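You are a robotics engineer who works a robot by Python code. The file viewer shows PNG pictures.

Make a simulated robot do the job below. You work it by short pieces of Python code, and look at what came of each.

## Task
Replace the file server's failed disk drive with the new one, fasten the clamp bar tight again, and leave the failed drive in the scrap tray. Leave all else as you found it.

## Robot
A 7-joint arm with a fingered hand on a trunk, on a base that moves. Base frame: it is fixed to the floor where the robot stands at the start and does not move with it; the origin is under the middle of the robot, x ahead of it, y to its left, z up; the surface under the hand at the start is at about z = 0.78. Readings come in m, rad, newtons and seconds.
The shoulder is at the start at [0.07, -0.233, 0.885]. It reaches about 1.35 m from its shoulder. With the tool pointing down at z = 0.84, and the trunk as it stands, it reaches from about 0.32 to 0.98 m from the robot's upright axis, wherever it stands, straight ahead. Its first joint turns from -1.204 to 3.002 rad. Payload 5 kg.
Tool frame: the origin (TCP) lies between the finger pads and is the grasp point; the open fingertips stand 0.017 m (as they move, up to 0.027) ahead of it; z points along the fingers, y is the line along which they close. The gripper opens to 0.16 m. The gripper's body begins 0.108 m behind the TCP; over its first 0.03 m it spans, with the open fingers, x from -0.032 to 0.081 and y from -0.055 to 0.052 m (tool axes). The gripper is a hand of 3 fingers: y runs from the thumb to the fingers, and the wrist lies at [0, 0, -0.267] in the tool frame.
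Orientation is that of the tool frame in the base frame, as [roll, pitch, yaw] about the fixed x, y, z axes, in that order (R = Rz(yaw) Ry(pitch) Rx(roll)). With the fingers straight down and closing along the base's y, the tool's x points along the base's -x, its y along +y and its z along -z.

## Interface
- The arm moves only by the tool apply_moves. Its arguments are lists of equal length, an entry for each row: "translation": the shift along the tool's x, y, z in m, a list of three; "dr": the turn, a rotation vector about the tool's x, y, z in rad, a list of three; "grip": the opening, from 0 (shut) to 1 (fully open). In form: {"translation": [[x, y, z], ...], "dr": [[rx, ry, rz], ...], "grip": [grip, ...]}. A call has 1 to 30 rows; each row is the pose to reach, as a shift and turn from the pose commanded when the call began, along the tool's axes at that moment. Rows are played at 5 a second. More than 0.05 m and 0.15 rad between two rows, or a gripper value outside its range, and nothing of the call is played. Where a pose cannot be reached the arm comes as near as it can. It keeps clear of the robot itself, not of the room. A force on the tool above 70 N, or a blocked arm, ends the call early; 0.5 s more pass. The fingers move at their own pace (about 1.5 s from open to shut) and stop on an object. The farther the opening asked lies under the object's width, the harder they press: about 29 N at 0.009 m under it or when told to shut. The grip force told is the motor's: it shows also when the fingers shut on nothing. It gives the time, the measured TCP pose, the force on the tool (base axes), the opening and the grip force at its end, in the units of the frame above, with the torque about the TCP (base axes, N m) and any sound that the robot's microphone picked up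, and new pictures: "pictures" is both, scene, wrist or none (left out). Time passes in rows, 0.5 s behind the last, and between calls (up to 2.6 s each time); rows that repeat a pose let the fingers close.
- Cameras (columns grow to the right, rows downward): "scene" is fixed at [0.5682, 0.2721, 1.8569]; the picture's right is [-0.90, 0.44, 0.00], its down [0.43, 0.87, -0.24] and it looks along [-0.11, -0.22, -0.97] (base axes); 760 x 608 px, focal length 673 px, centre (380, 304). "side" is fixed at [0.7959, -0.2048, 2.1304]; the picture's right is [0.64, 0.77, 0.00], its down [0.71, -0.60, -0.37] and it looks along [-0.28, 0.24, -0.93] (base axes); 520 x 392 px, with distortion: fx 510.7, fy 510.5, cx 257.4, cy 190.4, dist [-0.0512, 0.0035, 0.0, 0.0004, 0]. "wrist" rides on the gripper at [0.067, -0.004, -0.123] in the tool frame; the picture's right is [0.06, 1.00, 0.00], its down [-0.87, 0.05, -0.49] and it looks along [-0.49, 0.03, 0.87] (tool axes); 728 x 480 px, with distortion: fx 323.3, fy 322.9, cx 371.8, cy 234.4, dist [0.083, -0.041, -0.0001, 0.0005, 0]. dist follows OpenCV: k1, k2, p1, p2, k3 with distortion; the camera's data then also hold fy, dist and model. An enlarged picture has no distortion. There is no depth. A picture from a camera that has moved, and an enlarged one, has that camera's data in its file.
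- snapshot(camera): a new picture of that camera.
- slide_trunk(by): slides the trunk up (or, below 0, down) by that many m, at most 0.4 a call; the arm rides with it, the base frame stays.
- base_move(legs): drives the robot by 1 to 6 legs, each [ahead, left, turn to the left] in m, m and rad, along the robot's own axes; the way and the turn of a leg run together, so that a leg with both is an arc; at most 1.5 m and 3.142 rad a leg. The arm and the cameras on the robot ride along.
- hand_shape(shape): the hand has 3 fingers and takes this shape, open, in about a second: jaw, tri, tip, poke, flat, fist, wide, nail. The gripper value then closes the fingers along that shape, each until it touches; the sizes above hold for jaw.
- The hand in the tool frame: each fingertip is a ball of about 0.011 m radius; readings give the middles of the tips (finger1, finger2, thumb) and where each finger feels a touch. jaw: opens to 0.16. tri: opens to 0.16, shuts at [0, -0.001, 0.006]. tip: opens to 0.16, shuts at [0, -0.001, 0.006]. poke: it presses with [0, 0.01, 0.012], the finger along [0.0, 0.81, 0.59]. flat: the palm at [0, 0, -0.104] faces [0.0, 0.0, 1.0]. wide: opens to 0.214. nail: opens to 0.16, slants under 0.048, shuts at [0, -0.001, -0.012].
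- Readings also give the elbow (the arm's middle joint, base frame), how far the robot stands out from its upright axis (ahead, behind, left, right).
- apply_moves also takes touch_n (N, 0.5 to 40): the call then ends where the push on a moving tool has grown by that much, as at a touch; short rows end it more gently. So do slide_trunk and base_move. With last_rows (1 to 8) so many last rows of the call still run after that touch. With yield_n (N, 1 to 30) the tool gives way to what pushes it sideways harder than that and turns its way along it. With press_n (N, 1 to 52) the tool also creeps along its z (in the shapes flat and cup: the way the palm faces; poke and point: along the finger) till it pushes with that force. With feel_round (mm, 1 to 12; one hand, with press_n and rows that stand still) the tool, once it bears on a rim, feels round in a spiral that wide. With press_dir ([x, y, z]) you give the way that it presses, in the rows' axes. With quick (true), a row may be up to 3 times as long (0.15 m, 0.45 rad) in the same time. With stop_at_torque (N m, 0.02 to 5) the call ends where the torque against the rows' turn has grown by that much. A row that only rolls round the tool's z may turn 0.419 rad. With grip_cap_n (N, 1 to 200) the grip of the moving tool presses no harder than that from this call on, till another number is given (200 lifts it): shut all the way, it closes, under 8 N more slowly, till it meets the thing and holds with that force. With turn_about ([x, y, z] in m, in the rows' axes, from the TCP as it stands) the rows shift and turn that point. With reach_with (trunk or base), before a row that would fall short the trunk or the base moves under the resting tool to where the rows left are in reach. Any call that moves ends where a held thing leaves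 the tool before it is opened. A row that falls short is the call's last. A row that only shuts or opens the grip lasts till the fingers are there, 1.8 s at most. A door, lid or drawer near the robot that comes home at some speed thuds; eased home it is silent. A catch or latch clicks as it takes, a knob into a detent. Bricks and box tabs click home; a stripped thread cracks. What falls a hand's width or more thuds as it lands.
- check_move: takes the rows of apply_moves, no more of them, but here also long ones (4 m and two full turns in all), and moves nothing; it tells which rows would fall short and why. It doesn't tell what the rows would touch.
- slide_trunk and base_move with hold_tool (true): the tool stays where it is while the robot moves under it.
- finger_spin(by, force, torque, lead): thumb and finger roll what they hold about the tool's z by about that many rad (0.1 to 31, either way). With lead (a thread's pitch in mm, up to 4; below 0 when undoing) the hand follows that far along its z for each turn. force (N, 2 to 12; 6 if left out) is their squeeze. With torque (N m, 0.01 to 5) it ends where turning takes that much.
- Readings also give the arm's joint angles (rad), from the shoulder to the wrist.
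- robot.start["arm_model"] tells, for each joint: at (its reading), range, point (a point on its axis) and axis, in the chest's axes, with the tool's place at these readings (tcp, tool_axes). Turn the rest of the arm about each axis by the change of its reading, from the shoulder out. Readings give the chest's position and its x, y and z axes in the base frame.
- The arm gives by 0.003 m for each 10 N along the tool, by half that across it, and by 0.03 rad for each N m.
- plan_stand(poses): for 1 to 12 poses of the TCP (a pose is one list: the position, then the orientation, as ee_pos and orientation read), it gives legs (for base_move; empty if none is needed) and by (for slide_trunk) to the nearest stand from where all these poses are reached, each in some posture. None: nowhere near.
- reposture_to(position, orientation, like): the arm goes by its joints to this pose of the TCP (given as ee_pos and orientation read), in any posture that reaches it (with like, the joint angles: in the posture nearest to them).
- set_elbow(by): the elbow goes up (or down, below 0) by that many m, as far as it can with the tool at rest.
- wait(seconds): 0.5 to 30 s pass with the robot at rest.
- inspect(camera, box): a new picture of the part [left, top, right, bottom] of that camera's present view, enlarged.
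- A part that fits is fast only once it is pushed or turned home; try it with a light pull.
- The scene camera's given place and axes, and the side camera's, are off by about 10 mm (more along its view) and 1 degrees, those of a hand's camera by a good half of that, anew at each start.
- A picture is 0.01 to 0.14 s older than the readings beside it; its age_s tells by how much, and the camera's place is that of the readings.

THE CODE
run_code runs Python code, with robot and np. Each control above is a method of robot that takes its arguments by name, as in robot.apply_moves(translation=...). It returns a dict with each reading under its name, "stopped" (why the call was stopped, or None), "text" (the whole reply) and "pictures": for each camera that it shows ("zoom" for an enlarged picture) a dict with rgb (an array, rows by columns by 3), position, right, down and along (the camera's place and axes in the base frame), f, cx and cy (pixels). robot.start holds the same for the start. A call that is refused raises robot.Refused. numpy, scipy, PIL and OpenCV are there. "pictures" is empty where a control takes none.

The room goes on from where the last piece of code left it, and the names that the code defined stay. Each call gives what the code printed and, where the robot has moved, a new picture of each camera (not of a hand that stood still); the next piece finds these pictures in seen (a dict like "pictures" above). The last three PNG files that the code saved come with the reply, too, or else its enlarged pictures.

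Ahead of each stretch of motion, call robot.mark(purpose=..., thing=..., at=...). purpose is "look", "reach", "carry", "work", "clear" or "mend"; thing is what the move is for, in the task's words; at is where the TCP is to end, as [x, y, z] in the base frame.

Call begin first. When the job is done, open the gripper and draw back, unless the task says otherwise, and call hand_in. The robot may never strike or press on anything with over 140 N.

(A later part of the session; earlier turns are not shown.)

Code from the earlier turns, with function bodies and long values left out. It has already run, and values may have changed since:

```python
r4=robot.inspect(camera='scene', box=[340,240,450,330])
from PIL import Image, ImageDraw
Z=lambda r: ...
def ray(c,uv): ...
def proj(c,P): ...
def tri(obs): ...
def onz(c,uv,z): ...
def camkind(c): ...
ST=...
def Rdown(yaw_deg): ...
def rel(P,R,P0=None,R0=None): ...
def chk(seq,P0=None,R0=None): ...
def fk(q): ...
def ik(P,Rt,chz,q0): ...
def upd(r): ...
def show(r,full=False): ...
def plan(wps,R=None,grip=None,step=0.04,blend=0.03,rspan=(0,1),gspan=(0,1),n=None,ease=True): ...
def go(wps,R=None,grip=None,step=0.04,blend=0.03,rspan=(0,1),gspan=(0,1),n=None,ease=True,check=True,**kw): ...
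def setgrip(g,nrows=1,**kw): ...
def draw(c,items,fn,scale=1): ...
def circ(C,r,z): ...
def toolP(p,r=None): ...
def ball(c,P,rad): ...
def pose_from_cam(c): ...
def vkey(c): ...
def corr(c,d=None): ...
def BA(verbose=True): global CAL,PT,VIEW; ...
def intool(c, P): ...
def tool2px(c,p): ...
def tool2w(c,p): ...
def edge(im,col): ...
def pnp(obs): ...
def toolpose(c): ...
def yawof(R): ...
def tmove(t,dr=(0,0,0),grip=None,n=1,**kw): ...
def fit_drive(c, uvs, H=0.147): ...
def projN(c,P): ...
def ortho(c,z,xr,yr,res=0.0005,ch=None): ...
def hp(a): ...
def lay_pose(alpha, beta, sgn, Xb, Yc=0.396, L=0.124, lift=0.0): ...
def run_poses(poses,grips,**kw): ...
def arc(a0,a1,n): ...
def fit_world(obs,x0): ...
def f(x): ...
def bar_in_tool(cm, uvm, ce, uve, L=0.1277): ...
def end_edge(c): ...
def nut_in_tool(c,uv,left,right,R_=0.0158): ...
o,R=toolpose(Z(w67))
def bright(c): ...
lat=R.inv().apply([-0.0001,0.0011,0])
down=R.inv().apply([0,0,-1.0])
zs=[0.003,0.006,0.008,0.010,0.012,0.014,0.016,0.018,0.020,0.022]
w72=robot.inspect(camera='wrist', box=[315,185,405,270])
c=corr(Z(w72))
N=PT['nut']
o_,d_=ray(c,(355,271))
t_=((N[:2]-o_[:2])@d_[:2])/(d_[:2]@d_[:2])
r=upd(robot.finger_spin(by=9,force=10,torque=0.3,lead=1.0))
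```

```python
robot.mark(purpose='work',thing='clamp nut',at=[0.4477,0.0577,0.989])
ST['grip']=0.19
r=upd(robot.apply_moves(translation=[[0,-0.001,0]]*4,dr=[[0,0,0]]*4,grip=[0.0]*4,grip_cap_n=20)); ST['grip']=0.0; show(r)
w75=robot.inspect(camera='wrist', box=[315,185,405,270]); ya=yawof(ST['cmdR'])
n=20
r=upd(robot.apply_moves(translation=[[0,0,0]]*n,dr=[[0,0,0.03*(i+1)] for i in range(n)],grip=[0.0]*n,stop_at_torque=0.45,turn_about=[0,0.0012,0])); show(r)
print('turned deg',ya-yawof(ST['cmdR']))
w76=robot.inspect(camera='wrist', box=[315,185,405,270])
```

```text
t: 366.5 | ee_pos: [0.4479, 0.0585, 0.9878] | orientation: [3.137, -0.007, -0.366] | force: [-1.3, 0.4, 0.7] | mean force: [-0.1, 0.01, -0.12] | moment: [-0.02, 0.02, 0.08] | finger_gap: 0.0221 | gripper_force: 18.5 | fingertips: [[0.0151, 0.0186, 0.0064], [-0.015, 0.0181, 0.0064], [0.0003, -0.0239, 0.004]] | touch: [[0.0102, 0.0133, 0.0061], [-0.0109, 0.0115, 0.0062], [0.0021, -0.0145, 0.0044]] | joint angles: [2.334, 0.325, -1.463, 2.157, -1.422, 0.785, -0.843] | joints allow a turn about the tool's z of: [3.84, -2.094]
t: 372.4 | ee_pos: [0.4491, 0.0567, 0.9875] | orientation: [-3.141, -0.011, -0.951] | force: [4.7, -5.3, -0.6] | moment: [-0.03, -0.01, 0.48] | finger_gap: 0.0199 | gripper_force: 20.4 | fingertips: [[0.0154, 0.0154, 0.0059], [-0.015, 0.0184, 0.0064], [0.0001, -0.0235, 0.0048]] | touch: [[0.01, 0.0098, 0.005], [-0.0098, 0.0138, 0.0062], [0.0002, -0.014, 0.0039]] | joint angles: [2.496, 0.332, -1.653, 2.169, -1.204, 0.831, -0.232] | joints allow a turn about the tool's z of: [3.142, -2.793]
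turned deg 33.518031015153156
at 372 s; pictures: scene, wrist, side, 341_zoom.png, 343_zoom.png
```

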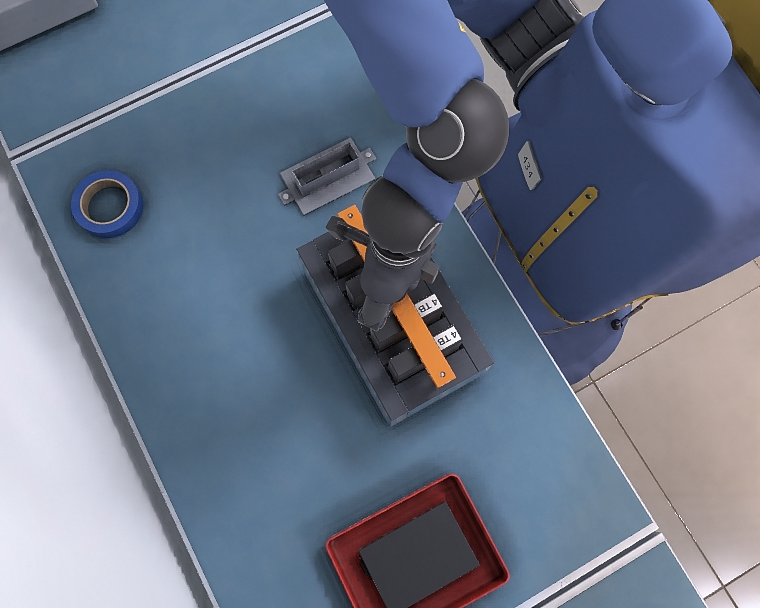

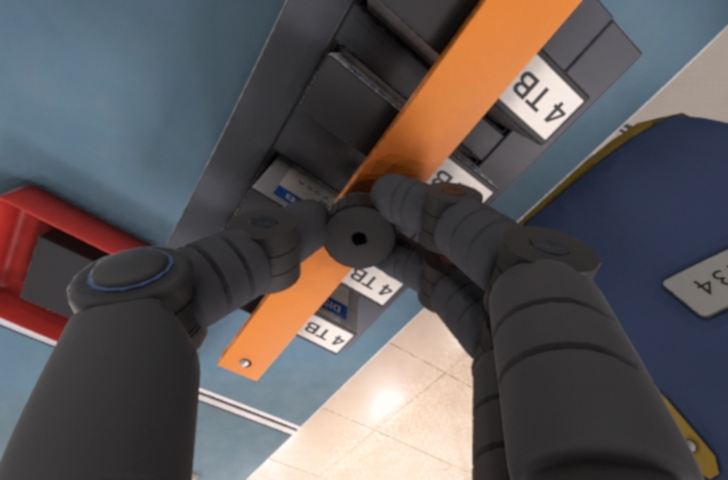

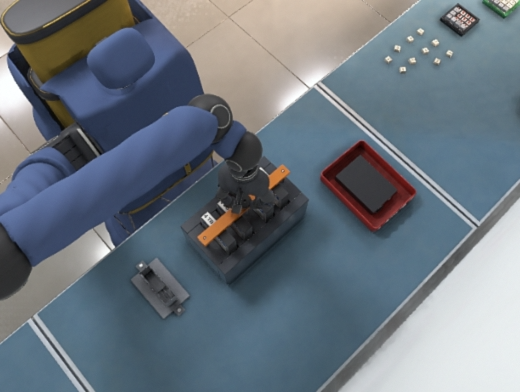

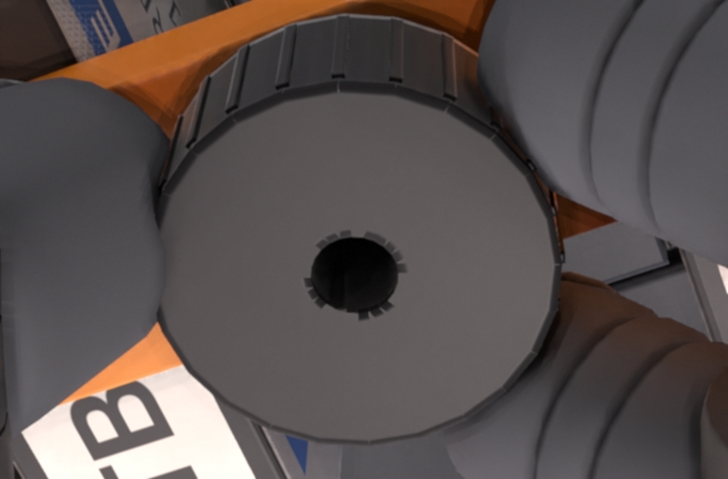

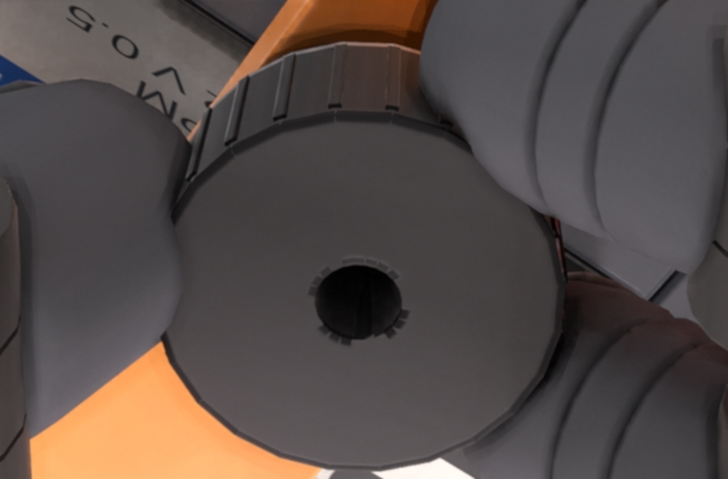

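```python
robot.mark(purpose='clear',thing='clamp nut',at=[0.45,0.04,1.13])
r=setgrip(0.30)
P=ST['cmdP']
r=go([[P[0],P[1],1.05],[0.45,0.04,1.13]],grip=1.0,gspan=(0.2,0.6),step=0.03)
f1=robot.inspect(camera='scene', box=[340,240,450,330])
f2=robot.inspect(camera='scene', box=[280,180,500,430])
f3=robot.inspect(camera='side', box=[170,130,430,300])
```

```text
t: 374.4 | ee_pos: [0.4502, 0.0565, 0.9866] | orientation: [3.14, -0.01, -0.942] | force: [-0.6, -0.3, -0.7] | mean force: [0.12, 0.78, 0.18] | moment: [-0.01, -0.02, 0.0] | finger_gap: 0.0497 | gripper_force: 0.0 | fingertips: [[0.0147, 0.0348, 0.006], [-0.0146, 0.035, 0.0061], [-0.0005, -0.0355, 0.0053]] | joint angles: [2.496, 0.333, -1.655, 2.169, -1.206, 0.833, -0.246] | joints allow a turn about the tool's z of: [3.142, -2.793]
t: 376.3 | ee_pos: [0.4483, 0.0397, 1.1333] | orientation: [3.139, -0.008, -0.968] | force: [0.1, 0.5, 0.9] | moment: [0.03, -0.05, 0.0] | finger_gap: 0.1591 | gripper_force: 0.1 | fingertips: [[0.0151, 0.0901, 0.0058], [-0.0144, 0.0895, 0.0055], [-0.0001, -0.0921, 0.0047]] | joint angles: [2.761, 0.332, -1.778, 1.969, -1.278, 1.103, -0.49] | joints allow a turn about the tool's z of: [3.491, -2.618]
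at 376 s; pictures: scene, wrist, side, 348_zoom.png, 349_zoom.png, 350_zoom.png
```

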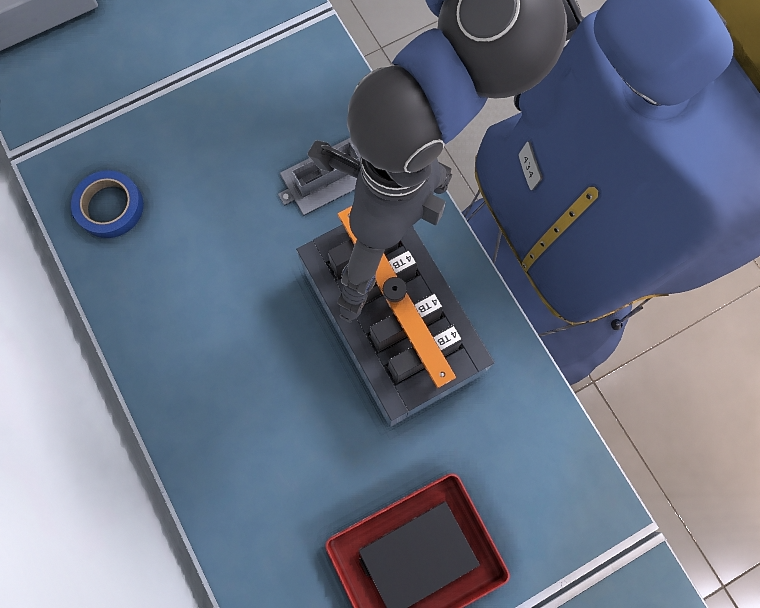

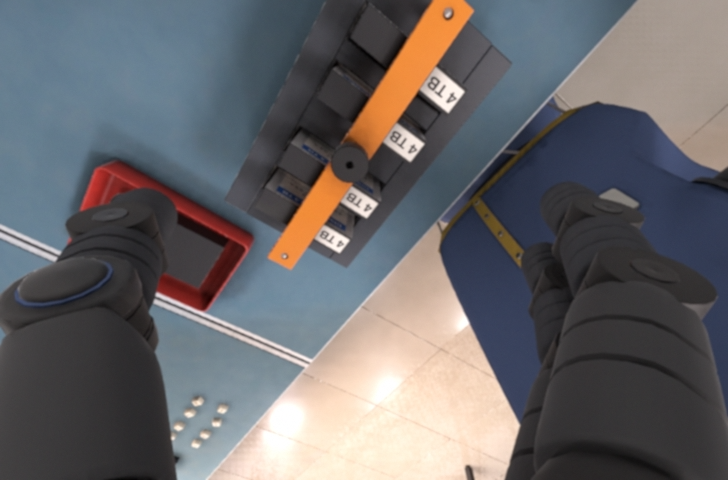

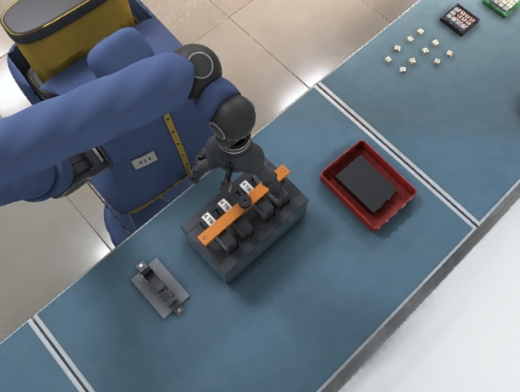

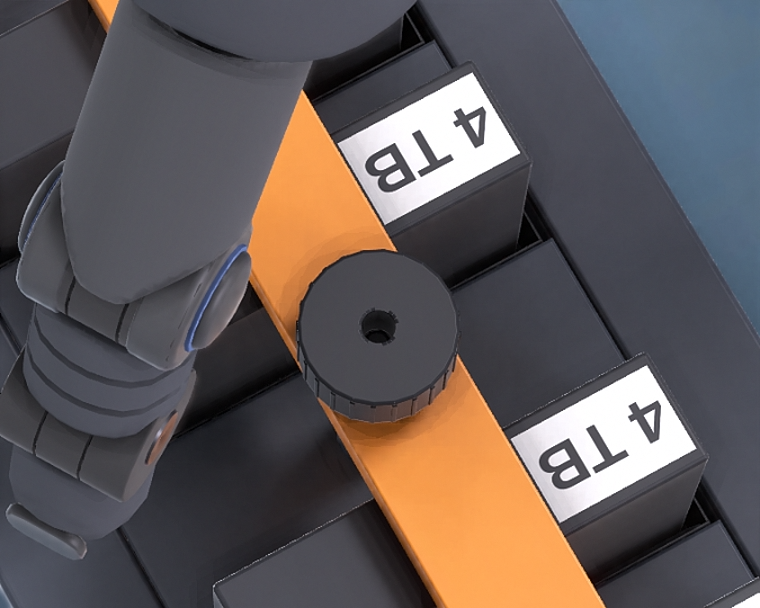

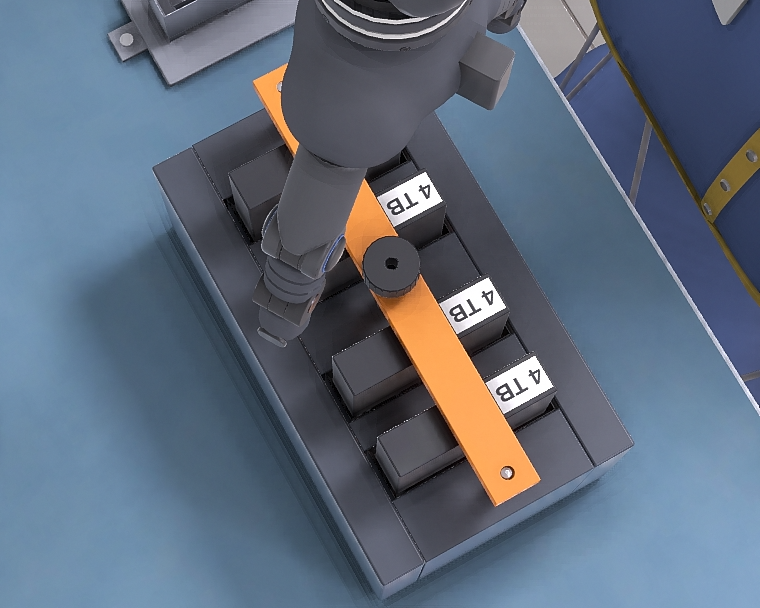

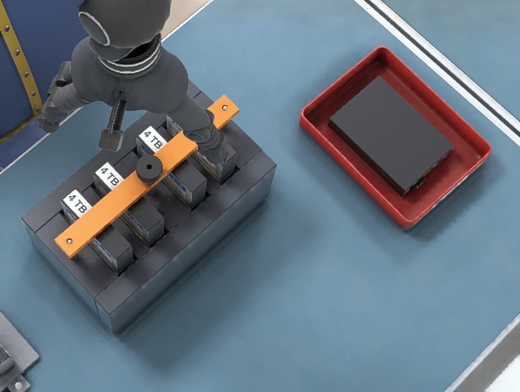

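```python
d=[edge(Z(r4)['rgb'],c)-edge(Z(f1)['rgb'],c) for c in range(355,410,3)]
print('nut higher than at start by mm:',np.mean(d)/1.38)
a=Z(r4)['rgb'][240:440,280:480]; b=Z(f1)['rgb'][240:440,280:480]
Image.fromarray(np.hstack([a,b])).resize((1200,600),Image.LANCZOS).save('a.png')
```

```text
nut higher than at start by mm: -0.01764386773204057
at 376 s; pictures: a.png
```

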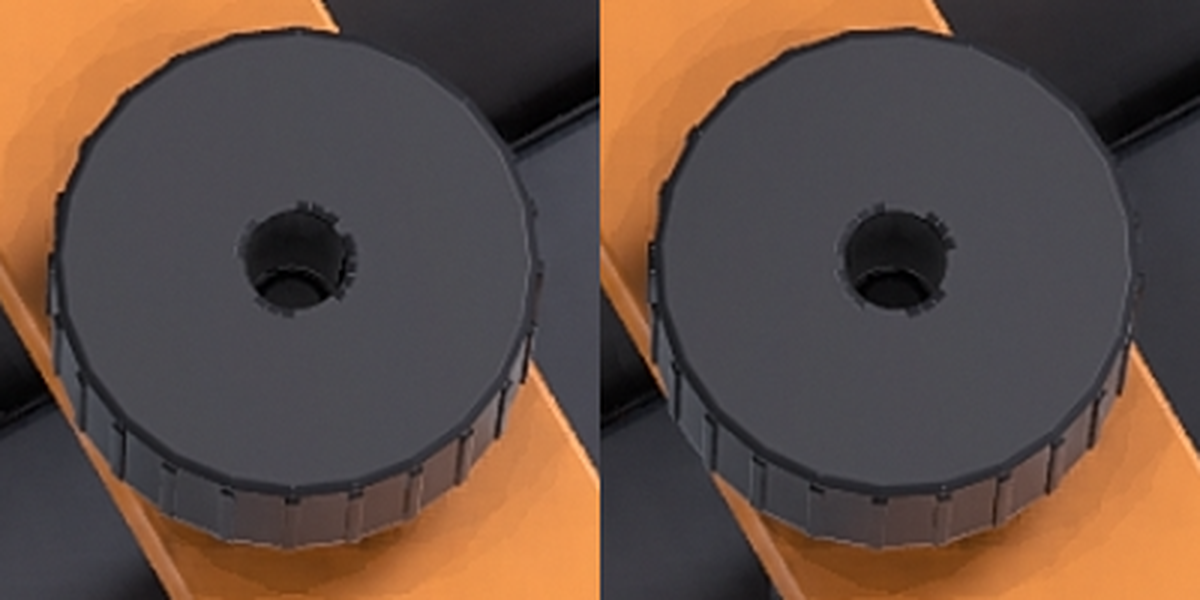

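Request:
hand_in()

```text
Handed in.
```

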